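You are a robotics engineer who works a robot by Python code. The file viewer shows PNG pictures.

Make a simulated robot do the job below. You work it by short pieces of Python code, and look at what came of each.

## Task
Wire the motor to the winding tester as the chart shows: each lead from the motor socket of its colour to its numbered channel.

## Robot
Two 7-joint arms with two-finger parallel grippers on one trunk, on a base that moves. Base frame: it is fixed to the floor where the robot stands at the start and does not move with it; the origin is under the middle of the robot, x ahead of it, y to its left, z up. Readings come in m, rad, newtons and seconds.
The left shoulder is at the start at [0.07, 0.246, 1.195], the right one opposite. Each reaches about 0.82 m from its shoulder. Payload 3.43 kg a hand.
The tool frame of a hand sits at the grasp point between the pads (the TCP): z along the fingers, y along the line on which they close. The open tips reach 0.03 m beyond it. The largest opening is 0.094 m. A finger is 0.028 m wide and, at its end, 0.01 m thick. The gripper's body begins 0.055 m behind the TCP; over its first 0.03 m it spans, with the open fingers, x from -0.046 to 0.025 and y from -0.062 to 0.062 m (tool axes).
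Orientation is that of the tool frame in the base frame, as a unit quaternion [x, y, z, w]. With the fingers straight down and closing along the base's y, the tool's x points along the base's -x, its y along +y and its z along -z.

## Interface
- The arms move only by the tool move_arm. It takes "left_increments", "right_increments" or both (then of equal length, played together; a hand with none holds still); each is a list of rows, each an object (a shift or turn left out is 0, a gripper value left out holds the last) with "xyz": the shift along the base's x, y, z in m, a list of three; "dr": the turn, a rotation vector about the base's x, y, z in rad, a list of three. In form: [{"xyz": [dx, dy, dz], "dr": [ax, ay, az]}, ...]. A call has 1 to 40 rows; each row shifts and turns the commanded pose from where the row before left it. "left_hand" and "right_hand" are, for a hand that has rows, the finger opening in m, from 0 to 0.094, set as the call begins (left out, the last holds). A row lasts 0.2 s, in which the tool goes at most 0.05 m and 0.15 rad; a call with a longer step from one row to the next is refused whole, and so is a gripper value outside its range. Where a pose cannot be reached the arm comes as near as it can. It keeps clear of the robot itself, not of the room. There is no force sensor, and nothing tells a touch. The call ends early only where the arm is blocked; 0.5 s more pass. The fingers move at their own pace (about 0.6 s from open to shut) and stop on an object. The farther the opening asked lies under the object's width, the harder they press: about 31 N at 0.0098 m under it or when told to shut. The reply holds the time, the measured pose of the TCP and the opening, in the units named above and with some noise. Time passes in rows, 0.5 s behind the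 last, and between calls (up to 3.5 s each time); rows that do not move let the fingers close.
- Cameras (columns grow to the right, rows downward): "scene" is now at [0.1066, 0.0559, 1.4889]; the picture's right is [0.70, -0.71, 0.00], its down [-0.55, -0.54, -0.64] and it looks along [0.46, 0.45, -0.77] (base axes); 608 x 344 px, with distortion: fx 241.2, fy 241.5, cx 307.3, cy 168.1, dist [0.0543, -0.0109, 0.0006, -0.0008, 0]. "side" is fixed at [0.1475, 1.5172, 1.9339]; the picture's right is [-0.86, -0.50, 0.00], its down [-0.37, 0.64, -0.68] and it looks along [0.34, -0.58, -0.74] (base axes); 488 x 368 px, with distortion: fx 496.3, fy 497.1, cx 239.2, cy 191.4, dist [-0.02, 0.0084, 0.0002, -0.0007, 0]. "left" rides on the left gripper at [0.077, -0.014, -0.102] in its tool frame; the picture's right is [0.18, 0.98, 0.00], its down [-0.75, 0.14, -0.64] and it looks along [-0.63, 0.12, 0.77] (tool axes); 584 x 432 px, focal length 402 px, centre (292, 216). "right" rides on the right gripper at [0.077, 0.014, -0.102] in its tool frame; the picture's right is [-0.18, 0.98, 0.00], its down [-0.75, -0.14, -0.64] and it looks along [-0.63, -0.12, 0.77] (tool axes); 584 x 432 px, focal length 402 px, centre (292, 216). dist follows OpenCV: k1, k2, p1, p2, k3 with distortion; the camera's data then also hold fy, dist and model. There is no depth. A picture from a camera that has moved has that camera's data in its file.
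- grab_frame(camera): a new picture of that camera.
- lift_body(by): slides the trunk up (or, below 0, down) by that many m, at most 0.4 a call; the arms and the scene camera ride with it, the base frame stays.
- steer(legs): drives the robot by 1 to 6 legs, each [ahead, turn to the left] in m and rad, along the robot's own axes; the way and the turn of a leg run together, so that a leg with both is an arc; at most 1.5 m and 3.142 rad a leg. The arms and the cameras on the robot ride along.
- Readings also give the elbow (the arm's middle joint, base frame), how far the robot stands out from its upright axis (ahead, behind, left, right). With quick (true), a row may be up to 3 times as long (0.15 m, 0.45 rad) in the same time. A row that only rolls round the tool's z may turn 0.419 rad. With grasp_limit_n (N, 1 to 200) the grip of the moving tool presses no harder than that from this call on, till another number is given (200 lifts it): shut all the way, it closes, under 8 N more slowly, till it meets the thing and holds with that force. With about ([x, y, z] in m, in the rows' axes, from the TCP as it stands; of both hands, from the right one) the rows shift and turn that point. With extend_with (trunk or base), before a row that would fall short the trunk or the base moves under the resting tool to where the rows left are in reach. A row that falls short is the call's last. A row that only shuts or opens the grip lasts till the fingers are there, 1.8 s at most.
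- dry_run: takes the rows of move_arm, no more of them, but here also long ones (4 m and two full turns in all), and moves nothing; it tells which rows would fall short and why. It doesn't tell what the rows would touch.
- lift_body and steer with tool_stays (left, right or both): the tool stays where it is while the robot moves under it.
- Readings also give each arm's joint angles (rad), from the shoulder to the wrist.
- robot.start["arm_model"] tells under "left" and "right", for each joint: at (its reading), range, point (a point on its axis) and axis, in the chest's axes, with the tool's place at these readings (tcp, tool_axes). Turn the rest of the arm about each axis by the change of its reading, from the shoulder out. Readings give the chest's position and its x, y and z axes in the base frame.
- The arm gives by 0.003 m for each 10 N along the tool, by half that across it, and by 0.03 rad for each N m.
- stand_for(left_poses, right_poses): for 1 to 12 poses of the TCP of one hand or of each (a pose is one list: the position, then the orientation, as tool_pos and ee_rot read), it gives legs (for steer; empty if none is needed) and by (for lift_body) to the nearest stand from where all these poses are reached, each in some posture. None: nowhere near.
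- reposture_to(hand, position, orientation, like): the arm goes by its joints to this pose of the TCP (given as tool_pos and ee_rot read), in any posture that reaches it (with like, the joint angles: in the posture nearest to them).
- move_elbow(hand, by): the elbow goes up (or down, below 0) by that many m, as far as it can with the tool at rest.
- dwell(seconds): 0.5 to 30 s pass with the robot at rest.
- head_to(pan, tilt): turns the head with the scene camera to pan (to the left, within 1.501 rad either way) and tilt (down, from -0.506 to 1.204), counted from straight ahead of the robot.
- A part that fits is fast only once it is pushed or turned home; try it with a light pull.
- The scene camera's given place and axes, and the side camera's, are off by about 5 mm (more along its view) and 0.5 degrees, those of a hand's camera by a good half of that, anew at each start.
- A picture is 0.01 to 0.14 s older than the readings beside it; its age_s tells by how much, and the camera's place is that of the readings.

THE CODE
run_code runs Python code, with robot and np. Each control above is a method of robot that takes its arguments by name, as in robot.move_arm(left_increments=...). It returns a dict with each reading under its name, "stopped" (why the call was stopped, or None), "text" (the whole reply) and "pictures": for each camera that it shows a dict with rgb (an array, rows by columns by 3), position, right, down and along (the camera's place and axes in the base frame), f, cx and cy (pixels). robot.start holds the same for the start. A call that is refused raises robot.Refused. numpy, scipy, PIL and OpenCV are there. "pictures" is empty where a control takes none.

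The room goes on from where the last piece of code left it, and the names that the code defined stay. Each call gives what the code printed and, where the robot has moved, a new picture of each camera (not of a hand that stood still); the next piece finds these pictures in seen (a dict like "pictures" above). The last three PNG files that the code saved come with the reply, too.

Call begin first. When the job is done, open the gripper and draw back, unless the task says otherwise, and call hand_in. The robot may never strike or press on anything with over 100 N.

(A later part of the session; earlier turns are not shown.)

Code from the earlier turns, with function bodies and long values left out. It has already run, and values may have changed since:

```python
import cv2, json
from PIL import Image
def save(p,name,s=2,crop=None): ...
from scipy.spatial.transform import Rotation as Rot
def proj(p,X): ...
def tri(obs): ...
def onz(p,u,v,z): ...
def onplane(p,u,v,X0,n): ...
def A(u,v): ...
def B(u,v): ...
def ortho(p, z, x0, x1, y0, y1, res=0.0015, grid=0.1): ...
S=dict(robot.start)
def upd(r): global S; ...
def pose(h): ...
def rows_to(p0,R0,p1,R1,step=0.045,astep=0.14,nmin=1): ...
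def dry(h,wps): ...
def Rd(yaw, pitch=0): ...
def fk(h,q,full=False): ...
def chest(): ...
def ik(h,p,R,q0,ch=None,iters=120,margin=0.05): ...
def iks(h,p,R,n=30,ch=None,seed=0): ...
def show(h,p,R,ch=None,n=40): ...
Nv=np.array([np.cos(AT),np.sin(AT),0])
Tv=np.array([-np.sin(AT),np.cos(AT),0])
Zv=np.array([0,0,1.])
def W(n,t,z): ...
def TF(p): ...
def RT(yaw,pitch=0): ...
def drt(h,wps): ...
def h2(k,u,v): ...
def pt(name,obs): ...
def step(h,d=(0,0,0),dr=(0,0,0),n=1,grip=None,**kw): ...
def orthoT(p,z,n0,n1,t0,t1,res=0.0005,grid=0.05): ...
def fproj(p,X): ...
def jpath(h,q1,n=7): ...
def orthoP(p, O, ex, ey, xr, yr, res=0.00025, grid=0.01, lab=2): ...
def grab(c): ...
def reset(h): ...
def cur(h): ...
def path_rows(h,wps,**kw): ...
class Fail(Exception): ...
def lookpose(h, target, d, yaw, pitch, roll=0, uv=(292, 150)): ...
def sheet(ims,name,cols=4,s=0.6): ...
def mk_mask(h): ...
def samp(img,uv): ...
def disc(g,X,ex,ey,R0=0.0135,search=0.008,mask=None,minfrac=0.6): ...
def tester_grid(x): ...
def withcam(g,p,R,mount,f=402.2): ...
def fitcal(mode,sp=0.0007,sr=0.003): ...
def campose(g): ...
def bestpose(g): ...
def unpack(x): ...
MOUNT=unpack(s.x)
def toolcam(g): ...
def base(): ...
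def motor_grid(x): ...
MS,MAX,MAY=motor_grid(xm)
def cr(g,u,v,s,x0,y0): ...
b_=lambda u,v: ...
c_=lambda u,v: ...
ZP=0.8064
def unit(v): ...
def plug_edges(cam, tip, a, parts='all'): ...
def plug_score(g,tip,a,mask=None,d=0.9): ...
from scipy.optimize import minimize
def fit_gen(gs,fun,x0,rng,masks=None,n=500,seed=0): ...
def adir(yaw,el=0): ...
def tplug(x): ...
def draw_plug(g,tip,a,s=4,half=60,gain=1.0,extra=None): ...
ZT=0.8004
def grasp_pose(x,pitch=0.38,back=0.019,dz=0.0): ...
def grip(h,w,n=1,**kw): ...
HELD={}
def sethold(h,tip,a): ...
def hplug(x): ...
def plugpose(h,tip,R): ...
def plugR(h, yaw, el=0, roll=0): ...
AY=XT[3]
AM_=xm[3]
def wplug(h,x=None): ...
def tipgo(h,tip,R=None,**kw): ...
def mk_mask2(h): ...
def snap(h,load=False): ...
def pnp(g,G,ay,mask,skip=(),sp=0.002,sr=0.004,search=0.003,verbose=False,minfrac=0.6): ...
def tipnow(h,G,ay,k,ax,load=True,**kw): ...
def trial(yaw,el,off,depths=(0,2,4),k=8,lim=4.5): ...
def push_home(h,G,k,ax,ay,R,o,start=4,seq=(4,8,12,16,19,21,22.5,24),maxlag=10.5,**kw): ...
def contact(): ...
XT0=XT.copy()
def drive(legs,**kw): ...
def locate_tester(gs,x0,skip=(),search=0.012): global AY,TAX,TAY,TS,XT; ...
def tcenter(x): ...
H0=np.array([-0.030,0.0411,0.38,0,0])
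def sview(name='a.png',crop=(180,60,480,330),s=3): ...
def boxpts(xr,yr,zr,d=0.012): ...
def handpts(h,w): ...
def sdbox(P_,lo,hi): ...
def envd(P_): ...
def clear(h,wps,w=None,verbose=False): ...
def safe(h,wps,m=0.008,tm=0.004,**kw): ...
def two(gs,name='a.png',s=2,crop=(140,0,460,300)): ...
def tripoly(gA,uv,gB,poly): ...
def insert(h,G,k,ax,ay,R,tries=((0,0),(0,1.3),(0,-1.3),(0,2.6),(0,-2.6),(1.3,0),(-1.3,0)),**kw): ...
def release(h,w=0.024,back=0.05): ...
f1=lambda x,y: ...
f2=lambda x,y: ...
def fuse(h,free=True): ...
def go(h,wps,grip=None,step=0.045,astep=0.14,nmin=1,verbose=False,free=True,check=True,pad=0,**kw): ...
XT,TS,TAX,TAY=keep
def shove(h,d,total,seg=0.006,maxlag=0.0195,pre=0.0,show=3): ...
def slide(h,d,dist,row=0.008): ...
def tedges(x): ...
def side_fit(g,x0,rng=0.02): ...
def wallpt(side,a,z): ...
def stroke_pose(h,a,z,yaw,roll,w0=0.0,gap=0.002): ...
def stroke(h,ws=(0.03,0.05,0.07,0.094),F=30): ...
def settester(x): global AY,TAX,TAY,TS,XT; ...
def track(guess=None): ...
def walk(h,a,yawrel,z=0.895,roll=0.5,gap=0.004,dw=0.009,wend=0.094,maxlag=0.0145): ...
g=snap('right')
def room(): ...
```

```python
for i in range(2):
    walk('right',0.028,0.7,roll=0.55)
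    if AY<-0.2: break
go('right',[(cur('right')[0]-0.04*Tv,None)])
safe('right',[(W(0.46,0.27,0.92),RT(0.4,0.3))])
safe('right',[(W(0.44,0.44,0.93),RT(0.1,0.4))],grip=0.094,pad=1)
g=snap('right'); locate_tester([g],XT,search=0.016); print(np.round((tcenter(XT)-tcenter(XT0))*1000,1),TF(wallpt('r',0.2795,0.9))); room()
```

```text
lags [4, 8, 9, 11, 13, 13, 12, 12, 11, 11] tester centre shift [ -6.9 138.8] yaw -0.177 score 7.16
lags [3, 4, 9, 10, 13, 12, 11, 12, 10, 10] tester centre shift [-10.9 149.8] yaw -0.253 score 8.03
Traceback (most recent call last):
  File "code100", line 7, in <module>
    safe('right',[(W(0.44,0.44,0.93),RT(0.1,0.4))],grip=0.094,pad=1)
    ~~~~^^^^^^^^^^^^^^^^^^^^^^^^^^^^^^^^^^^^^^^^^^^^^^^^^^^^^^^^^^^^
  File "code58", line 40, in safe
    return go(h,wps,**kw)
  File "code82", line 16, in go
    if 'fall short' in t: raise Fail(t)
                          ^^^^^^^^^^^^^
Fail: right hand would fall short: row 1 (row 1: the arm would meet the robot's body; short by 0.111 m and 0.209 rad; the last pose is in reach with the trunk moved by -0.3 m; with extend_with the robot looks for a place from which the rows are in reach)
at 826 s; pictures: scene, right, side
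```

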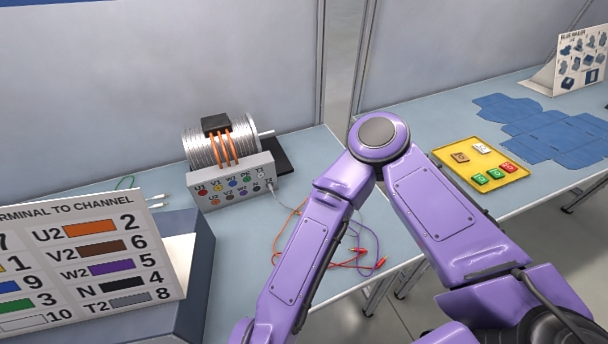

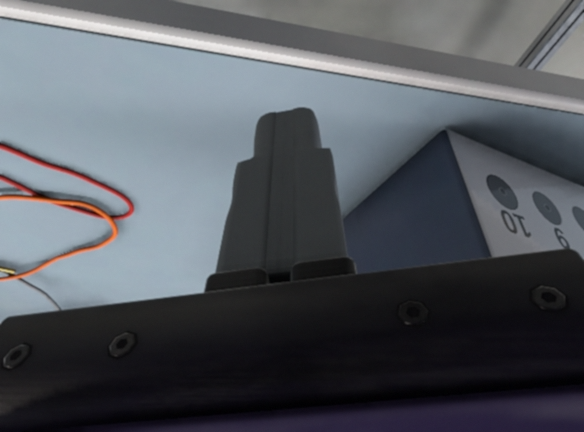

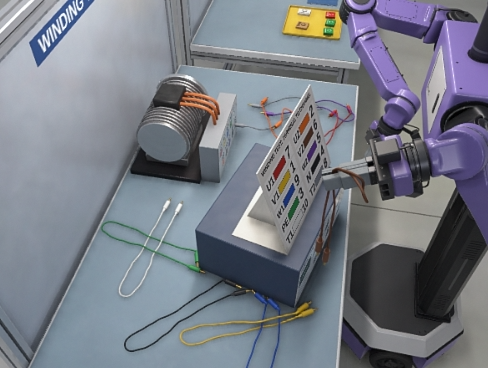

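```python
safe('right',[(W(0.46,0.36,0.92),RT(0.6,0.45))],grip=0.094,pad=1)
g=snap('right'); locate_tester([g],XT,search=0.016); print(np.round((tcenter(XT)-tcenter(XT0))*1000,1),TF(wallpt('r',0.2795,0.9)),TF(wallpt('r',0,0.9))); room()
safe('right',[(W(0.52,0.22,0.92),RT(0.3,0.2)),(W(0.66,0.06,0.98),RT(0.0,0.0))],pad=1)
g=snap('right'); Image.fromarray(orthoT(g,0.805,0.68,0.92,-0.16,0.2,res=0.0004)).save('a.png')
```

```text
Traceback (most recent call last):
  File "code101", line 2, in <module>
    safe('right',[(W(0.46,0.36,0.92),RT(0.6,0.45))],grip=0.094,pad=1)
    ~~~~^^^^^^^^^^^^^^^^^^^^^^^^^^^^^^^^^^^^^^^^^^^^^^^^^^^^^^^^^^^^^
  File "code58", line 40, in safe
    return go(h,wps,**kw)
  File "code82", line 16, in go
    if 'fall short' in t: raise Fail(t)
                          ^^^^^^^^^^^^^
Fail: right hand would fall short: row 1 (row 1: the arm would meet the robot's body; short by 0.006 m and 0.017 rad; the last pose is in reach with the trunk moved by -0.35 m; with extend_with the robot looks for a place from which the rows are in reach)
at 829 s; pictures: scene, side
```

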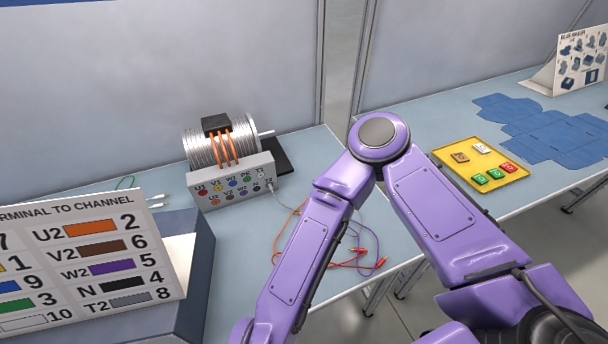

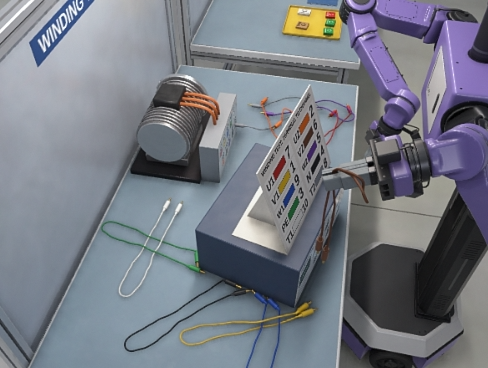

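```python
safe('right',[(W(0.47,0.33,0.92),RT(0.75,0.5))],grip=0.094,pad=1)
g=snap('right'); locate_tester([g],XT,search=0.016); print(np.round((tcenter(XT)-tcenter(XT0))*1000,1),TF(wallpt('r',0.2795,0.9)),TF(wallpt('r',0,0.9))); room()
safe('right',[(W(0.54,0.22,0.92),RT(0.3,0.2)),(W(0.66,0.04,0.98),RT(0.0,0.0))],pad=1)
g=snap('right'); Image.fromarray(orthoT(g,0.805,0.68,0.92,-0.16,0.2,res=0.0004)).save('a.png')
```

```text
tester [ 0.5347  0.4287  0.8455 -0.2602] [10, 5, 9, 8] rms 0.04702691255540727
[-11.  148.6] [0.7962 0.3244 0.9   ] [0.5261 0.3963 0.9   ]
['ora 0.30: 4', 'ora 0.45: 14', 'ora 0.60: 27', 'red 0.30: 9', 'red 0.45: 13', 'red 0.60: 18', 'yel 0.30: 29', 'yel 0.45: 41', 'yel 0.60: 53', 'bro 0.30: 48', 'bro 0.45: 60', 'bro 0.60: 72']
at 835 s; pictures: scene, right, side, a.png
```

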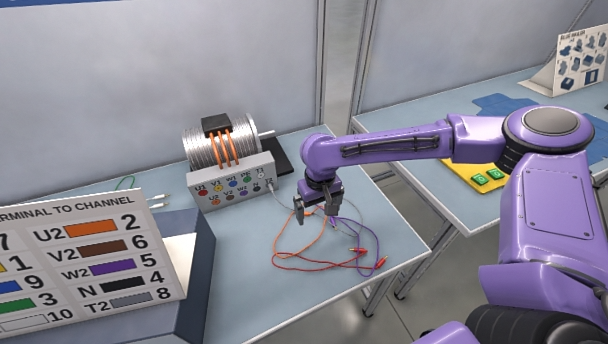

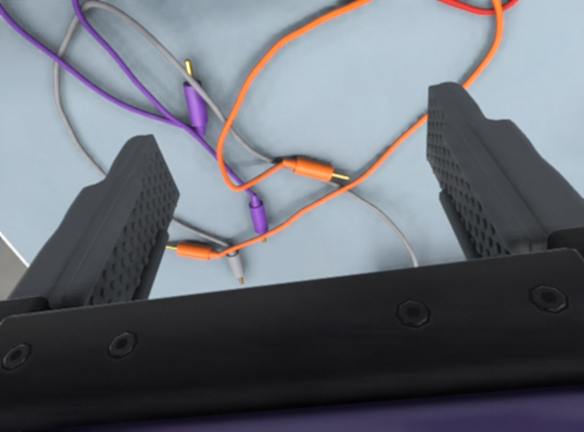

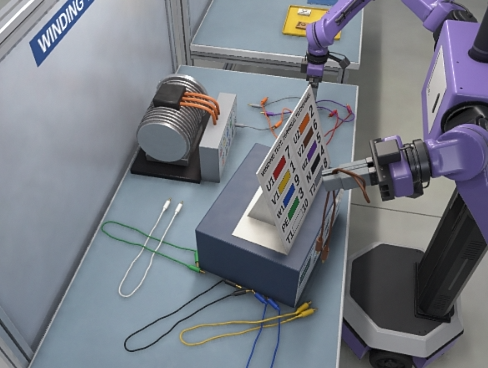

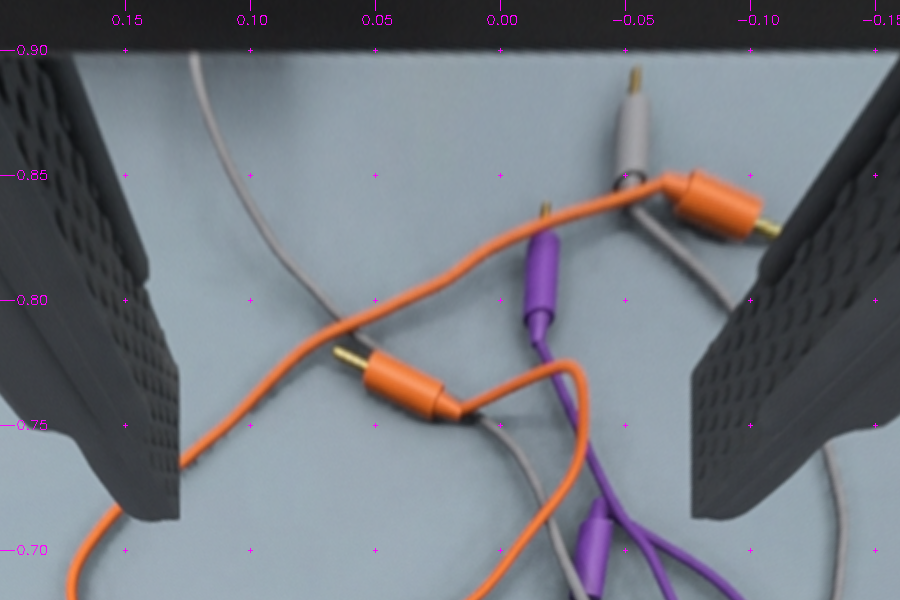

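```python
def mk_maskw(h,w):
    g=withcam({'hand':h},np.zeros(3),Rot.identity(),MOUNT[h]); m=np.zeros((432,584),np.uint8)
    for sg in(-1,1):
        for (t_,z0,z1) in((0.017,-0.055,0.0),(0.011,0,0.031)):
            pts=np.array([[x,sg*y,z] for x in(-.015,.015) for y in(w/2-0.001,w/2+t_) for z in(z0,z1)])
            cv2.fillConvexPoly(m,cv2.convexHull(np.round(fproj(g,pts)).astype(np.int32)),1)
    cv2.fillPoly(m,[np.array([(0,313),(584,243),(584,432),(0,432)] if h=='right' else [(0,249),(584,320),(584,432),(0,432)],np.int32)],1)
    return m
def hover(h,x0,via=(),rng=(0.008,0.008,0.25),hgt=0.05,pitch=0.38):
    p,R=grasp_pose(x0,pitch); a=adir(x0[2])
    safe(h,list(via)+[(p+hgt*Zv-0.0*a,R)],grip=0.06,pad=2)
    g=snap(h); x,s_=fit_gen([g],tplug,x0,rng,[mk_maskw(h,0.06)],n=900); print('plug',x,'score %.2f'%s_)
    Image.fromarray(draw_plug(g,*tplug(x),s=3,half=80)).save('a.png'); return x
def take(h,x,w=0.028,pitch=0.38,lift=0.04,dz=0.0):
    p,R=grasp_pose(x,pitch,dz=dz)
    go(h,[(p+0.02*Zv,R)],grip=w,pad=2,step=0.02)
    go(h,[(p,R)],step=0.01,pad=1,free=False)
    wd=grip(h,0.0,2,grasp_limit_n=200); sethold(h,*tplug(x)); print('width',wd,HELD[h])
    go(h,[(p+lift*Zv,R)],step=0.015,pad=1)
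    g=snap(h); Image.fromarray(draw_plug(toolcam(g),*hplug(HELD[h]),gain=1.4)).save('a.png'); return 0.0095<wd<0.0125
x=hover('right',[0.838,-0.088,-1.95],via=[(W(0.78,-0.02,0.96),RT(-1.0,0.2))]); print(S['right_joint angles'])
```

```text
plug [ 0.8327 -0.0857 -1.844 ] score 6.68
[1.581, 0.262, 0.808, 0.661, -0.738, -1.651, 2.775]
at 841 s; pictures: scene, right, side, a.png
```

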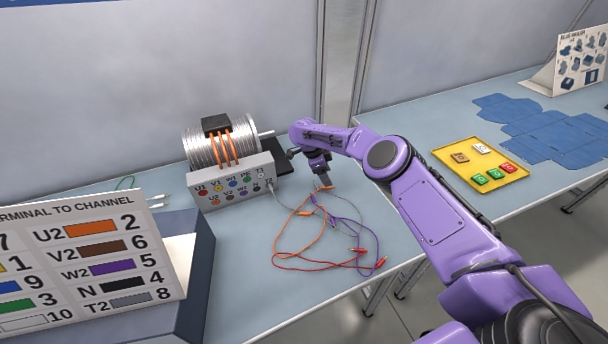

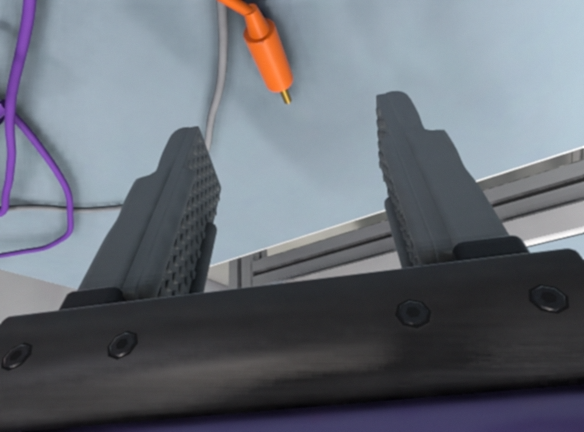

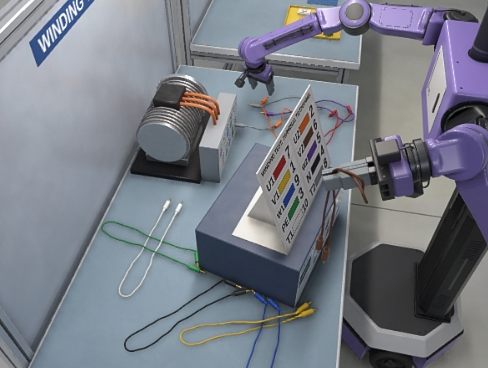

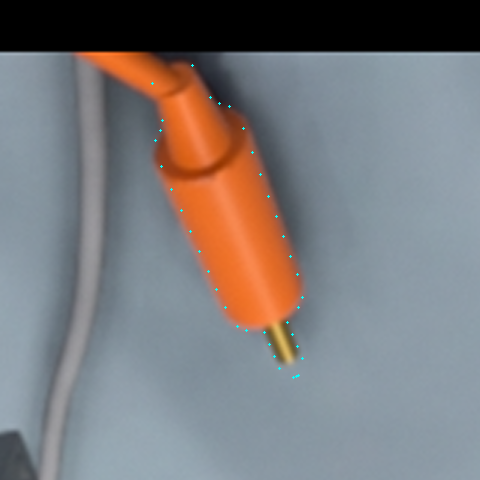

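```python
def tplug(x):
    z,el=(x[3],x[4]) if len(x)>3 else (ZP,0); a=adir(x[2],el); return W(x[0],x[1],z)+0.031*a,a
def grasp_pose(x,pitch=0.38,back=0.019,dz=0.0):
    tip,a=tplug(x); el=x[4] if len(x)>3 else 0
    R=RT(x[2],pitch+el); up=np.cross(a,R.apply([0,1,0])); up*=np.sign(up[2])
    p=tip-R.apply([H0[0],0,H0[1]])
    lo=min((p+R.apply([s_*0.014,0,0.03]))[2] for s_ in(-1,1))
    if lo<ZT-0.0002: p=p+up*(ZT-0.0002-lo)/up[2]
    return p+dz*Zv,R
def hover(h,x0,via=(),rng=(0.008,0.008,0.25),hgt=0.06,dyaw=None):
    x0=np.r_[x0[:3],ZP,0]; p,R=grasp_pose(x0); a=adir(x0[2]); gs=[]
    if dyaw is None: dyaw=-0.7*np.sign(x0[2]-(0.5 if h=='right' else -0.5))
    p2,R2=grasp_pose(x0+[0,0,dyaw,0,0],0.38); 
    c=W(x0[0],x0[1],ZP); R2=RT(x0[2]+dyaw,0.2); p2=c+W(0,0,0.085)-adir(x0[2]+dyaw)*0.02
    safe(h,list(via)+[(p2,R2)],grip=0.06,pad=2); gs.append(snap(h))
    safe(h,[(p+hgt*Zv-0.012*a,R)],pad=2); gs.append(snap(h))
    ms=[mk_maskw(h,0.06)]*2
    x,s_=fit_gen(gs,tplug,x0[:3],rng,ms,n=500)
    x5,s5=fit_gen(gs,tplug,np.r_[x,ZP+0.001,0],[0.003,0.003,0.1,0.003,0.25],ms,n=300)
    print('flat',x,'%.2f'%s_,'free',x5,'%.2f'%s5)
    sheet([draw_plug(g,*tplug(x5),s=3,half=70) for g in gs],'a.png',2,1); return x5
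x=hover('right',x)
```

```text
flat [ 0.8335 -0.0848 -1.8713] 6.28 free [ 0.833  -0.0856 -1.8679  0.8074 -0.128 ] 7.35
at 845 s; pictures: scene, right, side, a.png
```

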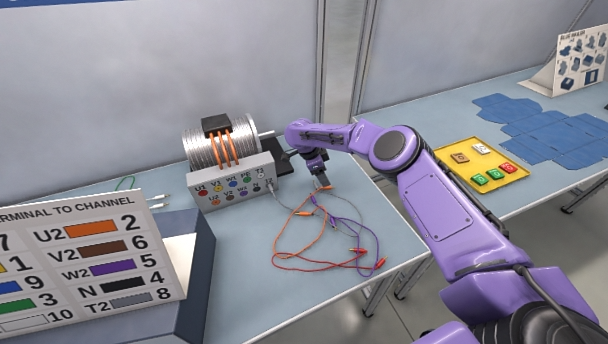

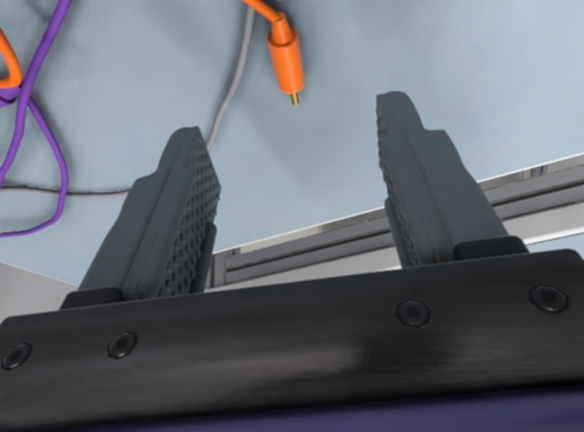

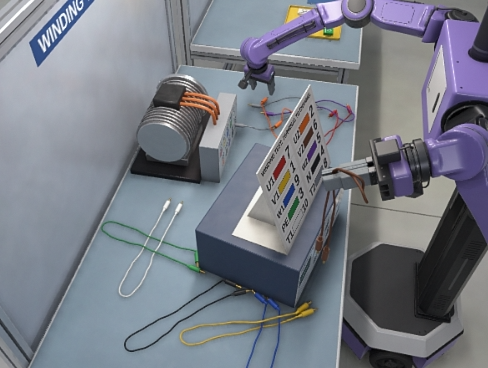

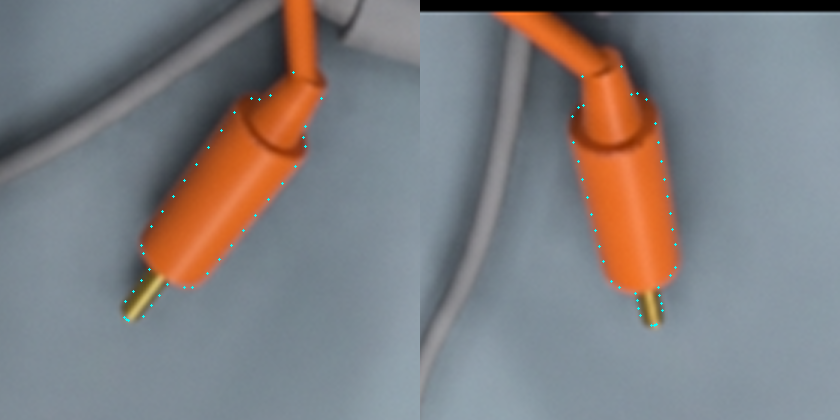

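```python
print(take('right',x,w=0.024))
```

```text
width 0.0113 [-0.03    0.0411  0.38    0.      0.    ]
True
at 850 s; pictures: scene, right, side, a.png
```

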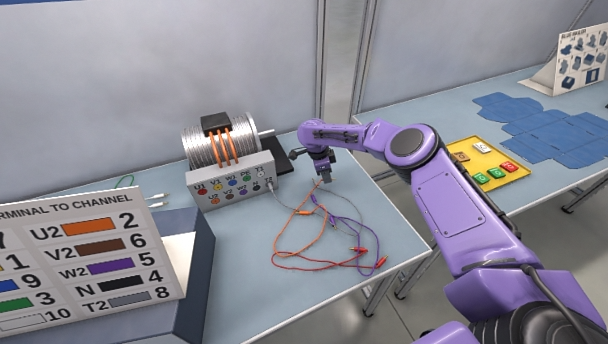

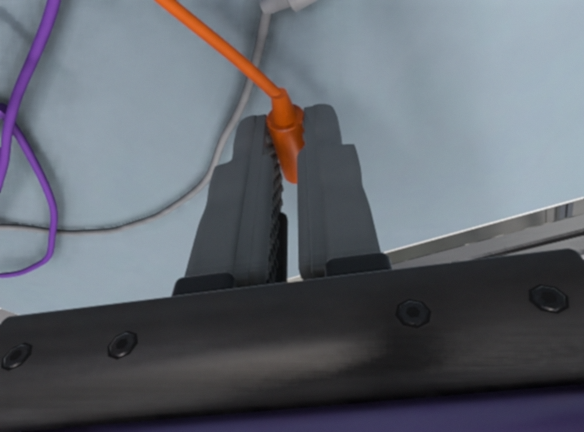

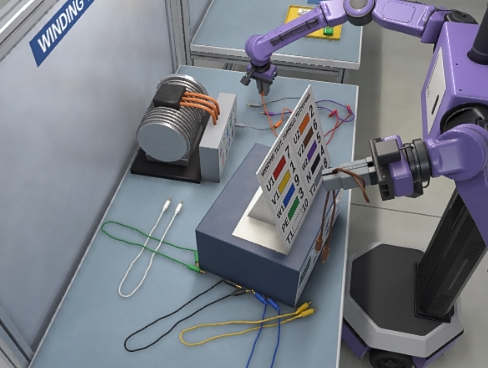

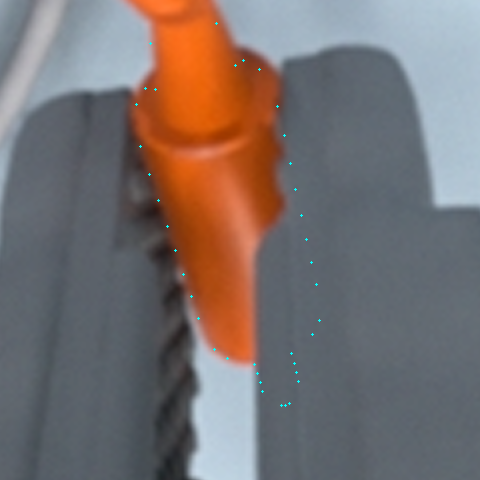

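```python
def inhand(h,g=None,show=True):
    g=toolcam(g if g is not None else snap(h)); img=g['rgb'].astype(np.float32); m=mk_maskw(h,0.0135).astype(np.float32)
    t0_,a0=hplug(HELD[h]); c0=t0_-0.031*a0; n0=np.cross([0,1,0],a0)
    def mk(y):
        an=HELD[h][2]+y[1]; a=np.array([-np.cos(an),0,np.sin(an)]); c=c0+n0*y[0]+a0*y[2]; c[1]=y[3]; return c+0.031*a,a
    def pts(y):
        tip,a=mk(y); u=np.array([0,1.,0]); w=np.cross(u,a); w*=np.sign(w@(tip-g['position'])); P_=[];D_=[]
        for s_,r_,sg,ths,ds in((0.016,0.006,-1,np.linspace(-1.1,1.1,13),1),(0.046,0.006,1,np.r_[-1.35,-1.2,-1.05,-.9,.9,1.05,1.2,1.35],-1),(0.046,0.006,-1,np.linspace(-1.1,1.1,11),1)):
            for th in ths:
                o=np.cos(th)*sg*w+np.sin(th)*u; P_.append(tip-s_*a+r_*o); D_.append(o)
        return np.array(P_),np.array(D_)
    def sc(y,d=0.8):
        P_,D_=pts(y); uv=fproj(g,P_); n=unit(fproj(g,P_+D_*0.001)-uv); ok=samp(m,uv)<0.5
        c=np.linalg.norm(samp(img,uv+n*d)-samp(img,uv-n*d),axis=1)
        return (np.sqrt(c+2)*ok).sum()/max(ok.sum(),1)-0.02*((y[0]/0.0015)**2+(y[1]/0.1)**2+(y[2]/0.0004)**2+(y[3]/0.0003)**2)
    c=[np.array([a,b,0,0]) for a in np.arange(-0.003,0.0031,0.0003) for b in np.arange(-0.2,0.201,0.02)]
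    y=c[int(np.argmax([sc(y,1.2) for y in c]))]
    r=minimize(lambda y:-sc(y),y,method='Nelder-Mead',options={'initial_simplex':y+np.vstack([np.zeros(4),np.diag([3e-4,.02,3e-4,2e-4])]),'xatol':2e-5}); y=r.x
    tip,a=mk(y); print('inhand shift %.2f mm tilt %.3f along %.2f y %.2f score %.2f'%(y[0]*1000,y[1],y[2]*1000,y[3]*1000,-r.fun))
    if show: Image.fromarray(draw_plug(g,tip,a,gain=1.4,extra=pts(y)[0][::2])).save('a.png')
    return np.array([tip[0],tip[2],HELD[h][2]+y[1],0,0])
hh=inhand('right'); print(hh)
```

```text
inhand shift 0.75 mm tilt -0.069 along 0.04 y 0.05 score 6.65
[-0.0305  0.0398  0.3114  0.      0.    ]
at 850 s; pictures: a.png
```

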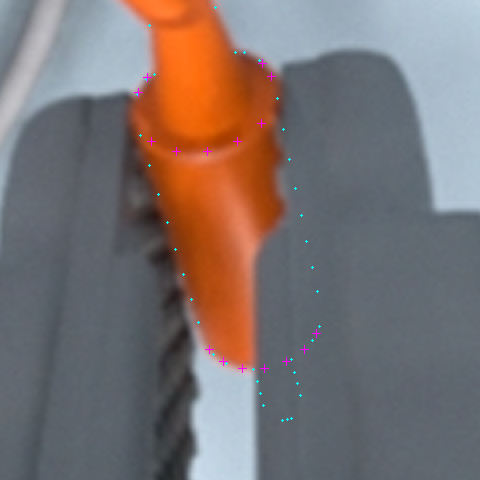

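```python
HELD['right']=hh
def reseat(h,n,t,yaw,via=()):
    x=np.array([n,t,yaw]); p,R=grasp_pose(x)
    safe(h,list(via)+[(p+0.03*Zv,R)],step=0.02)
    go(h,[(p+0.0015*Zv,R)],step=0.01,pad=1,free=False)
    grip(h,0.018,2); go(h,[(p,R)],pad=1,free=False)
    g=snap(h); x2,s_=fit_gen([g],tplug,x,[0.004,0.003,0.1],[mk_maskw(h,0.018)],n=400); print('on table',x2-x,s_)
    p,R=grasp_pose([x2[0],x2[1],yaw]); go(h,[(p,R)],pad=1,free=False)
    wd=grip(h,0.0,2,grasp_limit_n=200); HELD[h]=H0.copy()
    go(h,[(p+0.04*Zv,R)],step=0.015,pad=1); HELD[h]=inhand(h); print(wd,HELD[h])
reseat('right',0.82,0.21,0.0,via=[(W(0.82,-0.03,0.95),RT(-1.0,0.35)),(W(0.80,0.12,0.95),RT(-0.2,0.38))])
```

```text
on table [ 0.0061 -0.0015 -0.0414] 6.44097090087052
inhand shift 0.16 mm tilt -0.112 along -0.20 y 0.13 score 6.48
0.0115 [-0.0309  0.0379  0.2676  0.      0.    ]
at 862 s; pictures: scene, right, side, a.png
```

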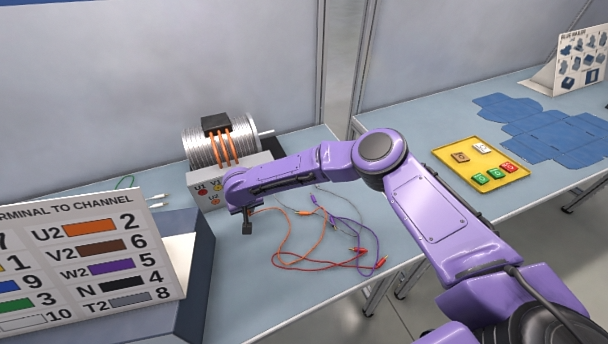

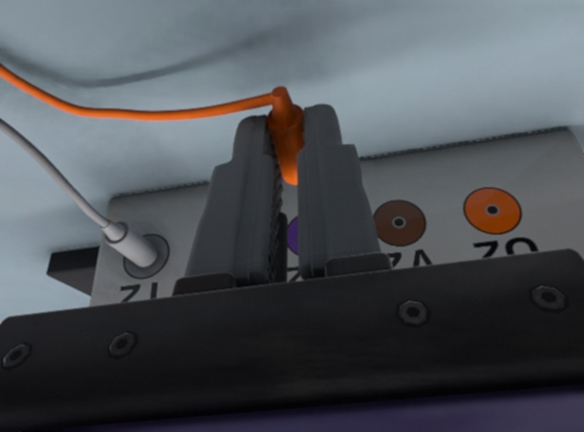

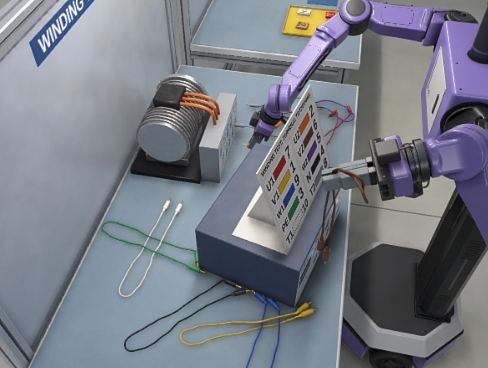

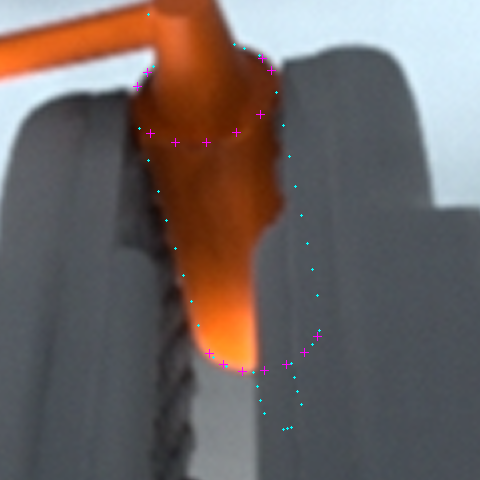

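```python
def Hfor(pitch,back=0.020,low=0.006):
    R=RT(0,pitch); fc=R.apply([-0.014,0,0.03]); rc=R.apply([0.014,0,0.03])
    tip=Nv*(fc@Nv+back)+Zv*(rc[2]+low); t_=R.inv().apply(tip); return np.array([t_[0],t_[2],pitch,0,0])
H0=Hfor(0.47); print(H0)
def grasp_pose(x,pitch=None,back=None,dz=0.0):
    tip,a=tplug(x); el=x[4] if len(x)>3 else 0
    R=RT(x[2],H0[2]+el); up=np.cross(a,R.apply([0,1,0])); up*=np.sign(up[2])
    p=tip-R.apply([H0[0],0,H0[1]])
    lo=min((p+R.apply([s_*0.014,0,0.03]))[2] for s_ in(-1,1))
    if lo<ZT-0.0002: p=p+up*(ZT-0.0002-lo)/up[2]
    return p+dz*Zv,R
h='right'
p,R=cur(h); go(h,[(p-0.039*Zv,None)],step=0.01,pad=1,free=False)
tip,a=wplug(h); grip(h,0.019,2)
x=np.r_[TF(tip-0.031*a)[:2],0.0]; p,R=grasp_pose(x); go(h,[(p,R)],pad=1,free=False)
print(grip(h,0.0,2)); HELD[h]=H0.copy(); go(h,[(p+0.04*Zv,R)],step=0.015,pad=1)
HELD[h]=inhand(h,show=False)
def probe(h,G,k,ax,ay,R,off=(-0.0075,0.0)):
    o=ay*off[0]+Zv*off[1]
    for dd in(-5,-2,1,4,7):
        tipgo(h,G[k]+o+ax*dd/1000,R,free=False,check=False)
        d,q,n=tipnow(h,G,ay,k,ax); print('  probe',dd,np.round(d*1000,2),n)
        if dd>-5 and d[0]-last<0.0009: break
        last=d[0]
    tipgo(h,G[k]+o+ax*(d[0]-0.005),R,free=False,check=False)
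    da=-0.00045-d[0]; t_,a_=hplug(HELD[h]); t_=t_+a_*da; HELD[h]=np.array([t_[0],t_[2],HELD[h][2],0,0]); print('  along corr %.2f'%(da*1000))
    HELD[h]=inhand(h); print('  ',HELD[h]); return da
R=plugR(h,AM_,0,0.55); p,_=plugpose(h,MS['orange']-MAX*0.012-MAY*0.0075,R)
safe(h,[(W(0.83,0.22,0.90),plugR(h,AM_,0,0.4)),(p,R)],step=0.02,pad=1,verbose=True,m=0.006)
probe(h,MS,'orange',MAX,MAY,R)
```

```text
[-0.0288  0.045   0.47    0.      0.    ]
0.0116
inhand shift -1.76 mm tilt 0.018 along 0.12 y 0.22 score 6.78
right at [0.8424 0.2764 0.866 ] err [-0.5 -0.3 -0.4] [-0.001  0.004  0.004] grip 0.0116
  probe -5 [-5.69 -6.35 -1.34] 0
  probe -2 [-3.05 -6.67 -1.03] 0
  probe 1 [-2.85 -6.92 -1.56] 0
  along corr 2.40
inhand shift -1.06 mm tilt 0.173 along 0.03 y -0.29 score 5.42
   [-0.0292  0.0487  0.6616  0.      0.    ]
at 874 s; pictures: scene, right, side, a.png
```

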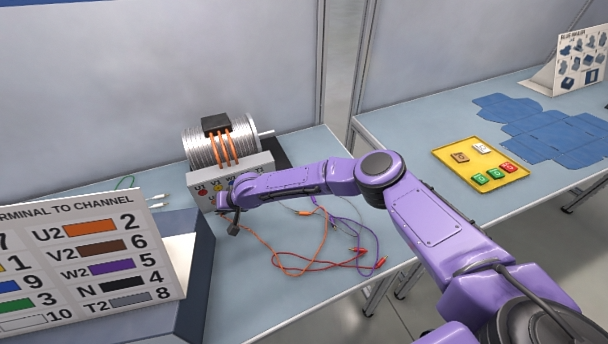

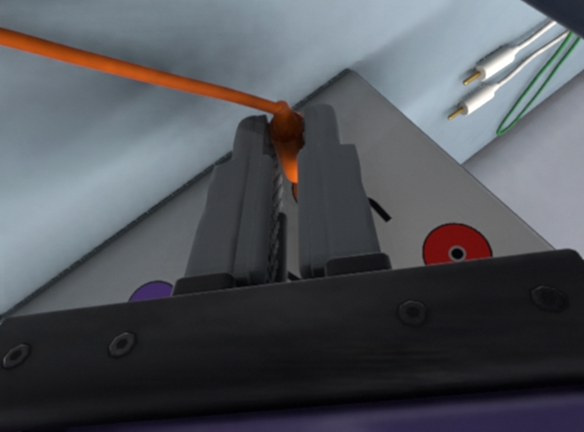

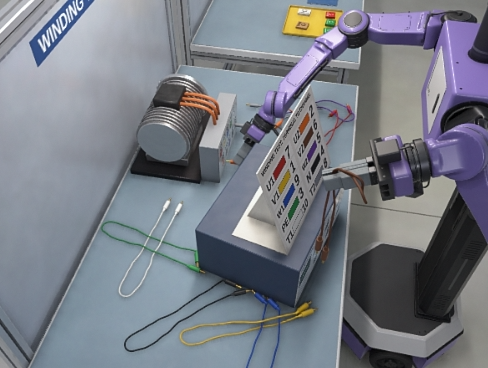

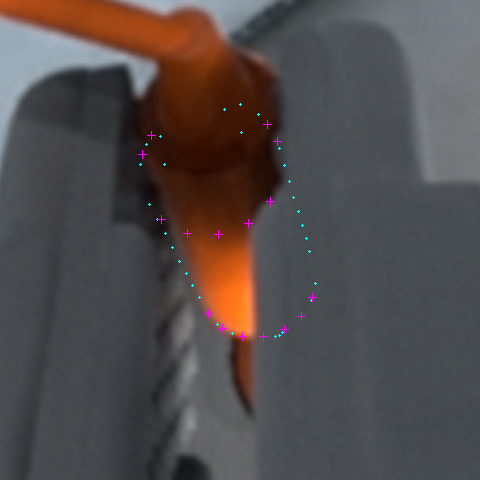

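```python
HELD['right']=H0.copy()
safe('right',[(W(0.82,0.22,0.89),None),(W(0.83,0.10,0.93),plugR('right',0.3,0,0.1))],step=0.02)
safe('left',[(W(0.52,0.78,1.42),RT(0.1,1.25)),(W(0.50,0.50,1.50),RT(0,1.25)),(W(0.53,0.27,1.42),RT(-0.2,1.25))],step=0.015); print(TF(S['left_elbow']))
wps=[(W(0.60,0.25,1.25),RT(-0.15,1.25)),(W(0.68,0.25,1.13),RT(-0.1,1.25))]
print(clear('left',wps)); safe('left',wps,step=0.012,pad=5); print(TF(S['left_elbow']),S['left_joint angles'])
```

```text
[0.4319 0.6275 1.4117]
{}
[0.5433 0.5854 1.2956] [1.967, 0.445, 1.255, 2.309, -2.004, -1.913, 2.543]
at 894 s; pictures: scene, right, left, side
```

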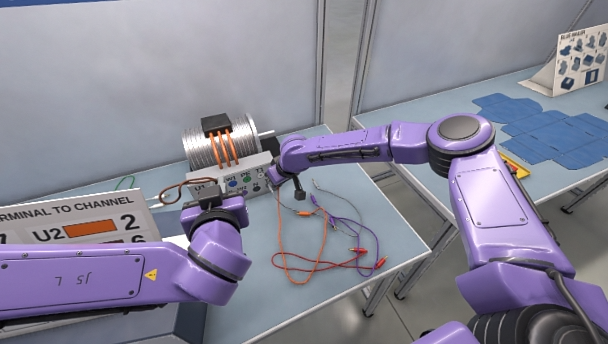

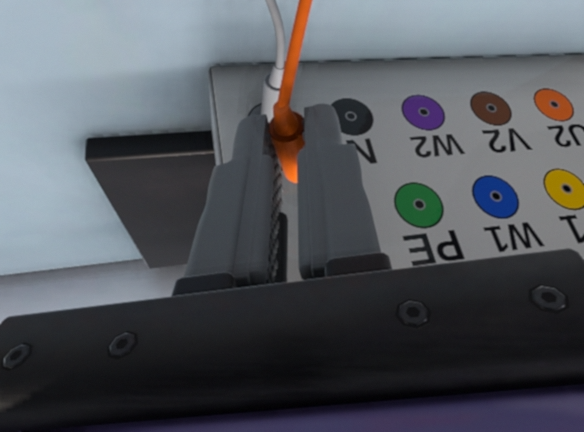

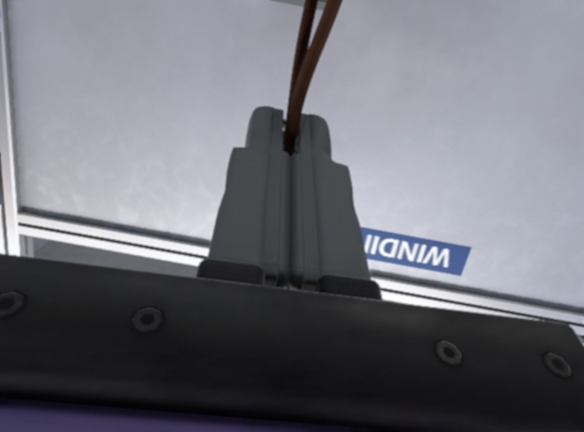

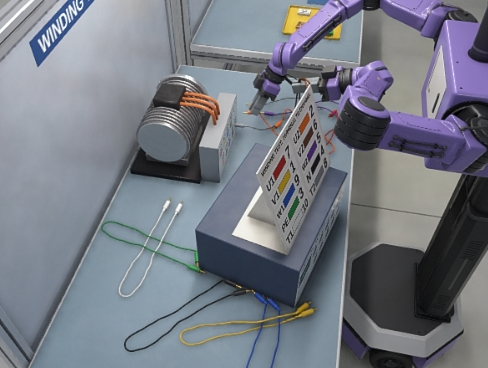

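```python
safe('left',[(W(0.69,0.25,1.05),RT(-0.15,1.2)),(W(0.62,0.23,0.97),RT(-0.3,1.05)),(W(0.58,0.21,0.895),RT(-0.4,0.85))],step=0.012,pad=2); print(TF(S['left_elbow']))
grip('left',0.05,3,grasp_limit_n=200)
safe('left',[(cur('left')[0]+W(-0.05,0.02,0.06),None),(W(0.52,0.22,1.02),RT(-0.5,0.5))],grip=0.094,step=0.02,pad=2); print(TF(S['left_elbow']))
```

```text
[0.5712 0.5317 1.1906]
[0.5551 0.571  1.2703]
at 906 s; pictures: scene, left, side
```

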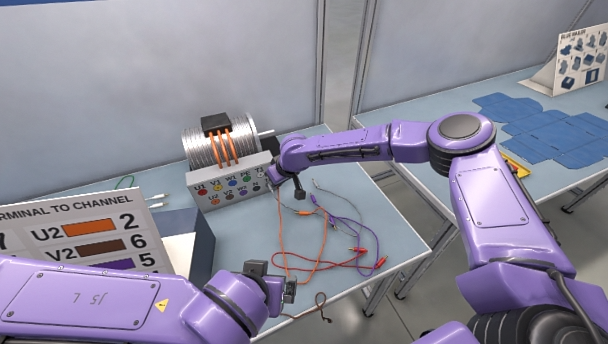

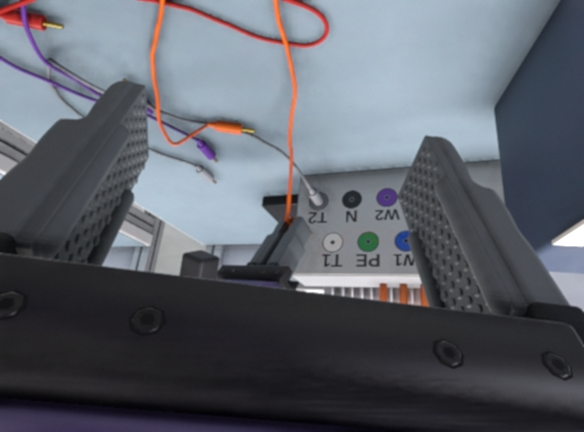

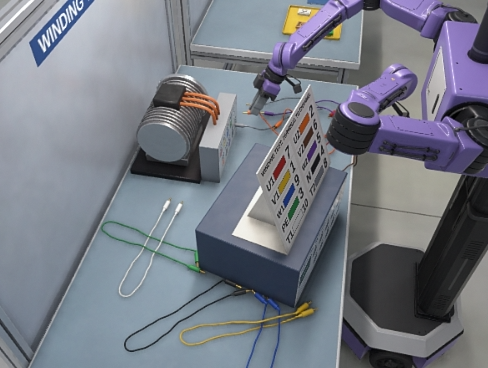

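```python
upd(robot.head_to(pan=-0.4,tilt=1.15))
g=grab('scene'); save(g,'a.png',5,(220,130,400,290))
```

```text
at 911 s; pictures: scene, side, a.png
```

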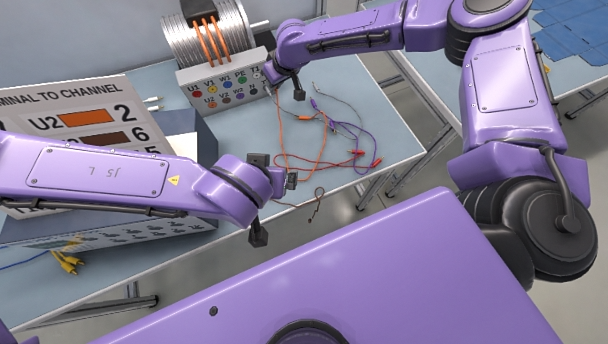

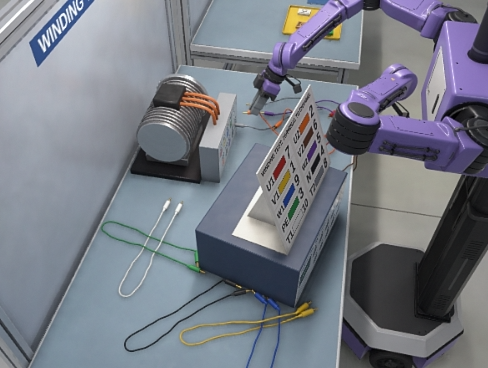

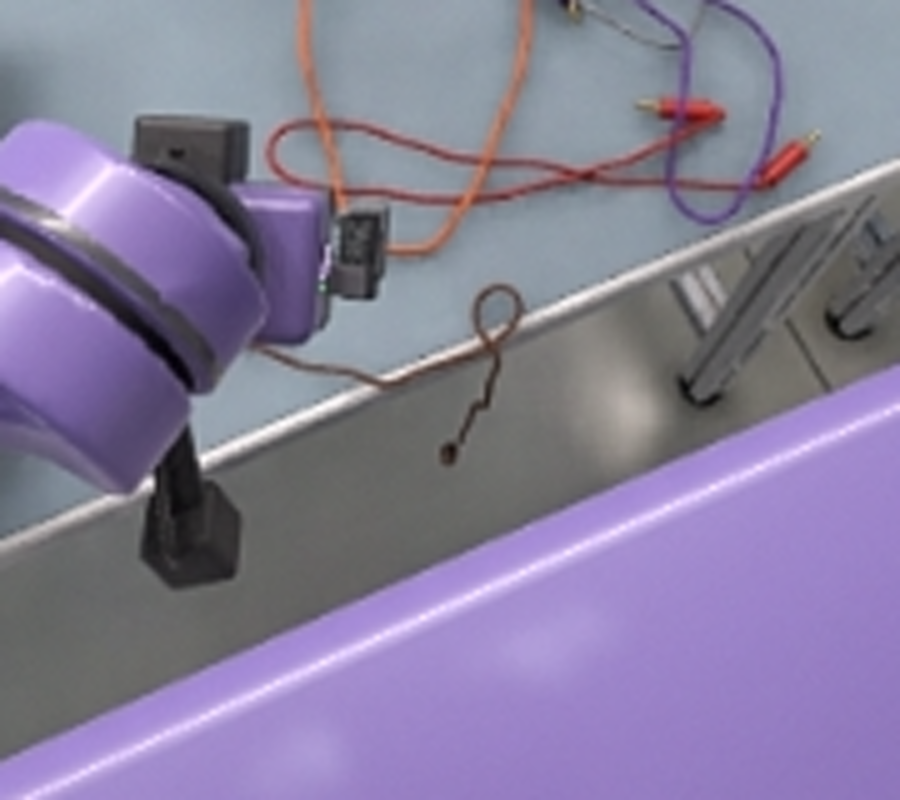

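```python
for c in ['scene','side','left','right']:
    g=grab(c)
    globals()['g_'+c]=g
```

```text
at 914 s; pictures: none, as the robot has not moved
```

```python
from PIL import Image
import cv2
def raw(g,name,s=2):
    im=cv2.resize(g['rgb'],None,fx=s,fy=s,interpolation=cv2.INTER_CUBIC)
    Image.fromarray(im).save(name)
raw(g_scene,'a.png',2.5); raw(g_left,'b.png',2); raw(g_side,'c.png',2.5)
print(base(), [np.round(TF(pose(h)[0]),3) for h in ('left','right')])
import inspect
```

```text
(array([0.2099, 0.2456]), np.float64(-0.016759910605794515), np.float64(1.1963)) [array([0.52 , 0.221, 1.02 ]), array([0.83 , 0.1  , 0.928])]
at 914 s; pictures: a.png, b.png, c.png
```

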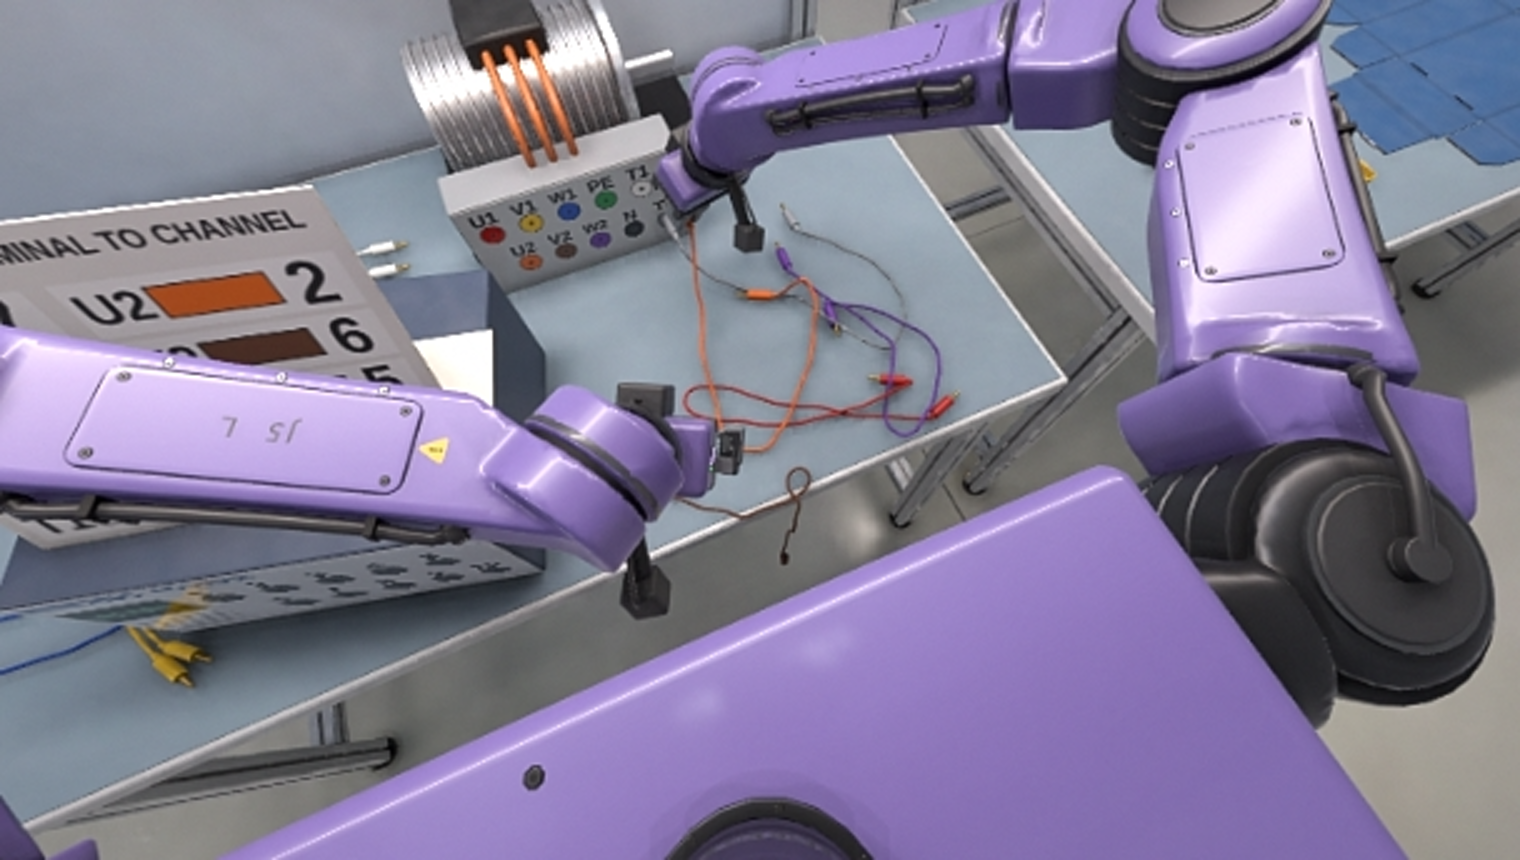

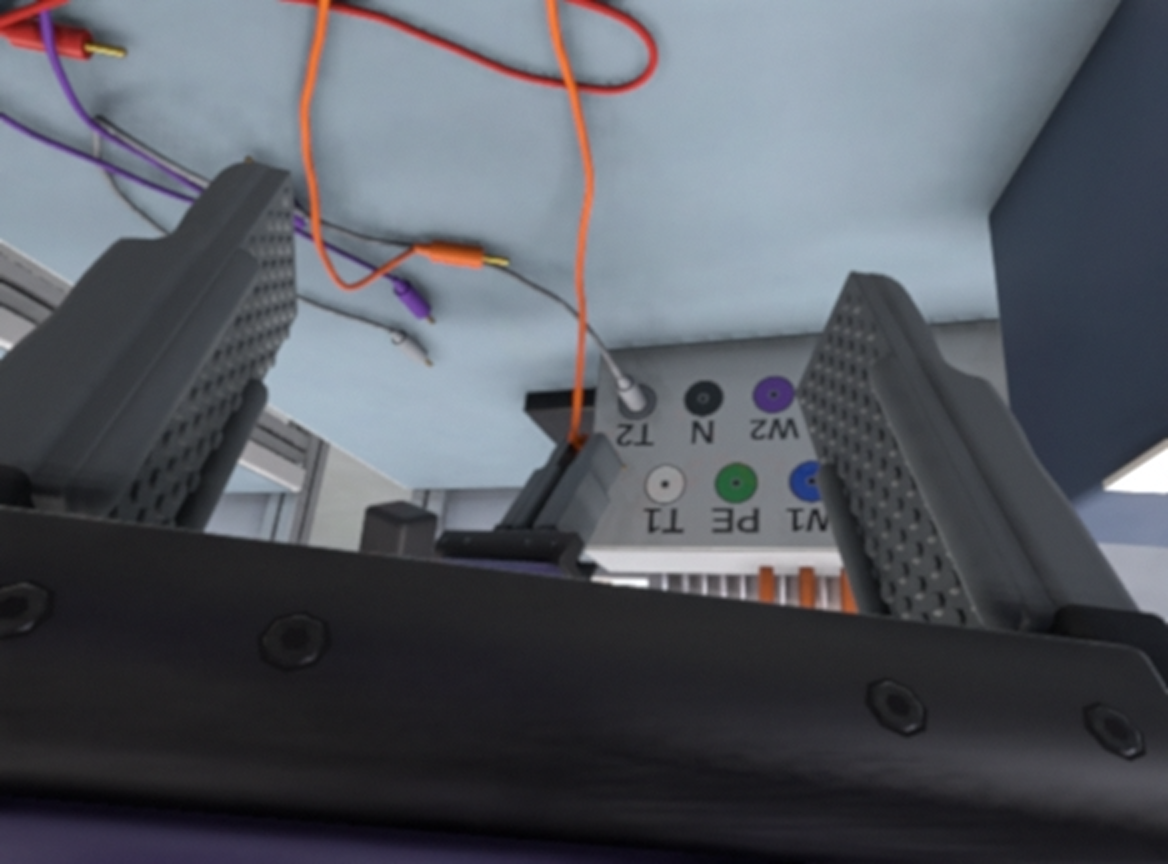

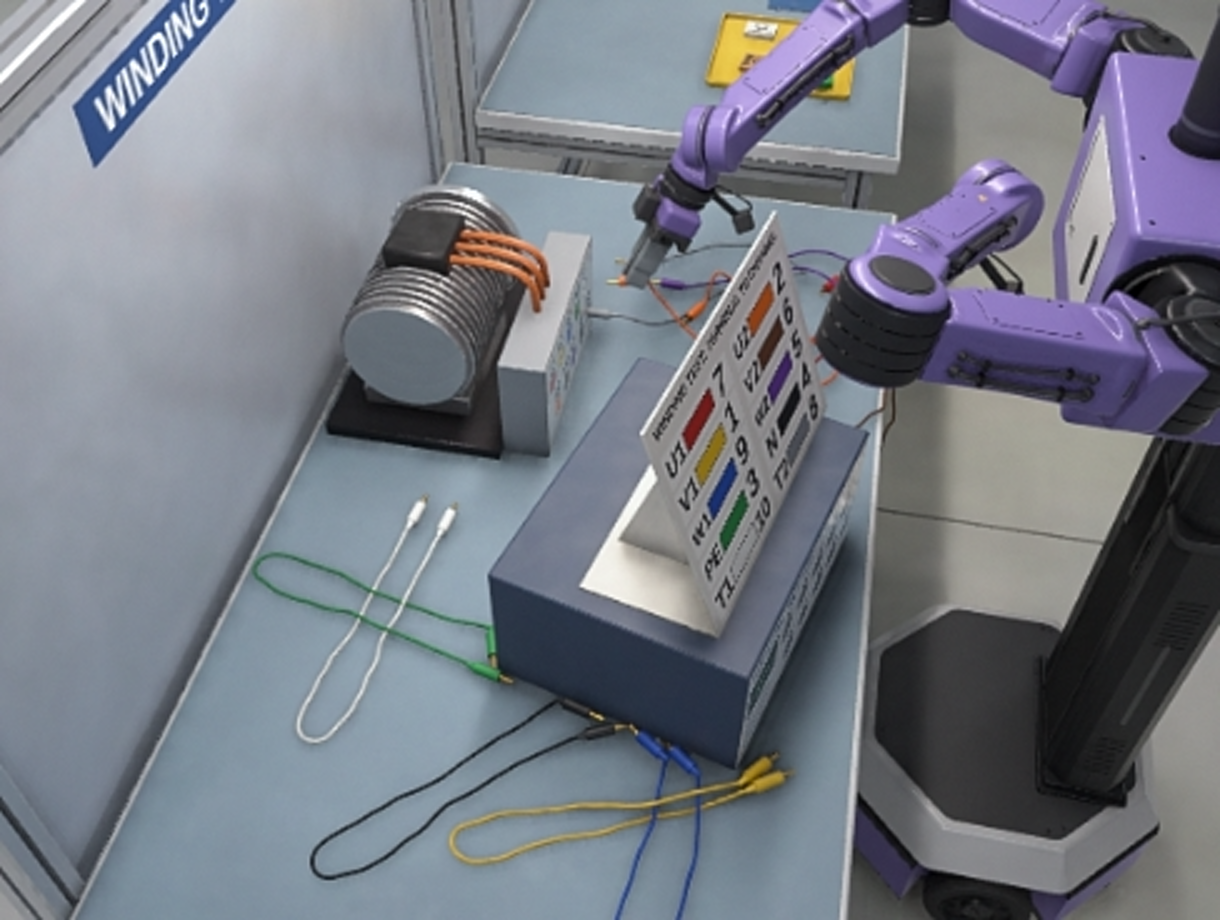

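```python
wp=[(W(0.53,0.27,0.96),RT(-1.3,0.0))]
print(clear('left',wp))
safe('left',wp,pad=2)
gL=snap('left'); save(gL,'a.png',2)
Image.fromarray(orthoT(gL,ZP,0.40,0.75,-0.05,0.35)).save('b.png')
print(TF(np.array(S['left_elbow'])))
```

```text
{'arm-chart': 0.023}
[0.554  0.5995 1.2154]
at 920 s; pictures: scene, left, side, a.png, b.png
```

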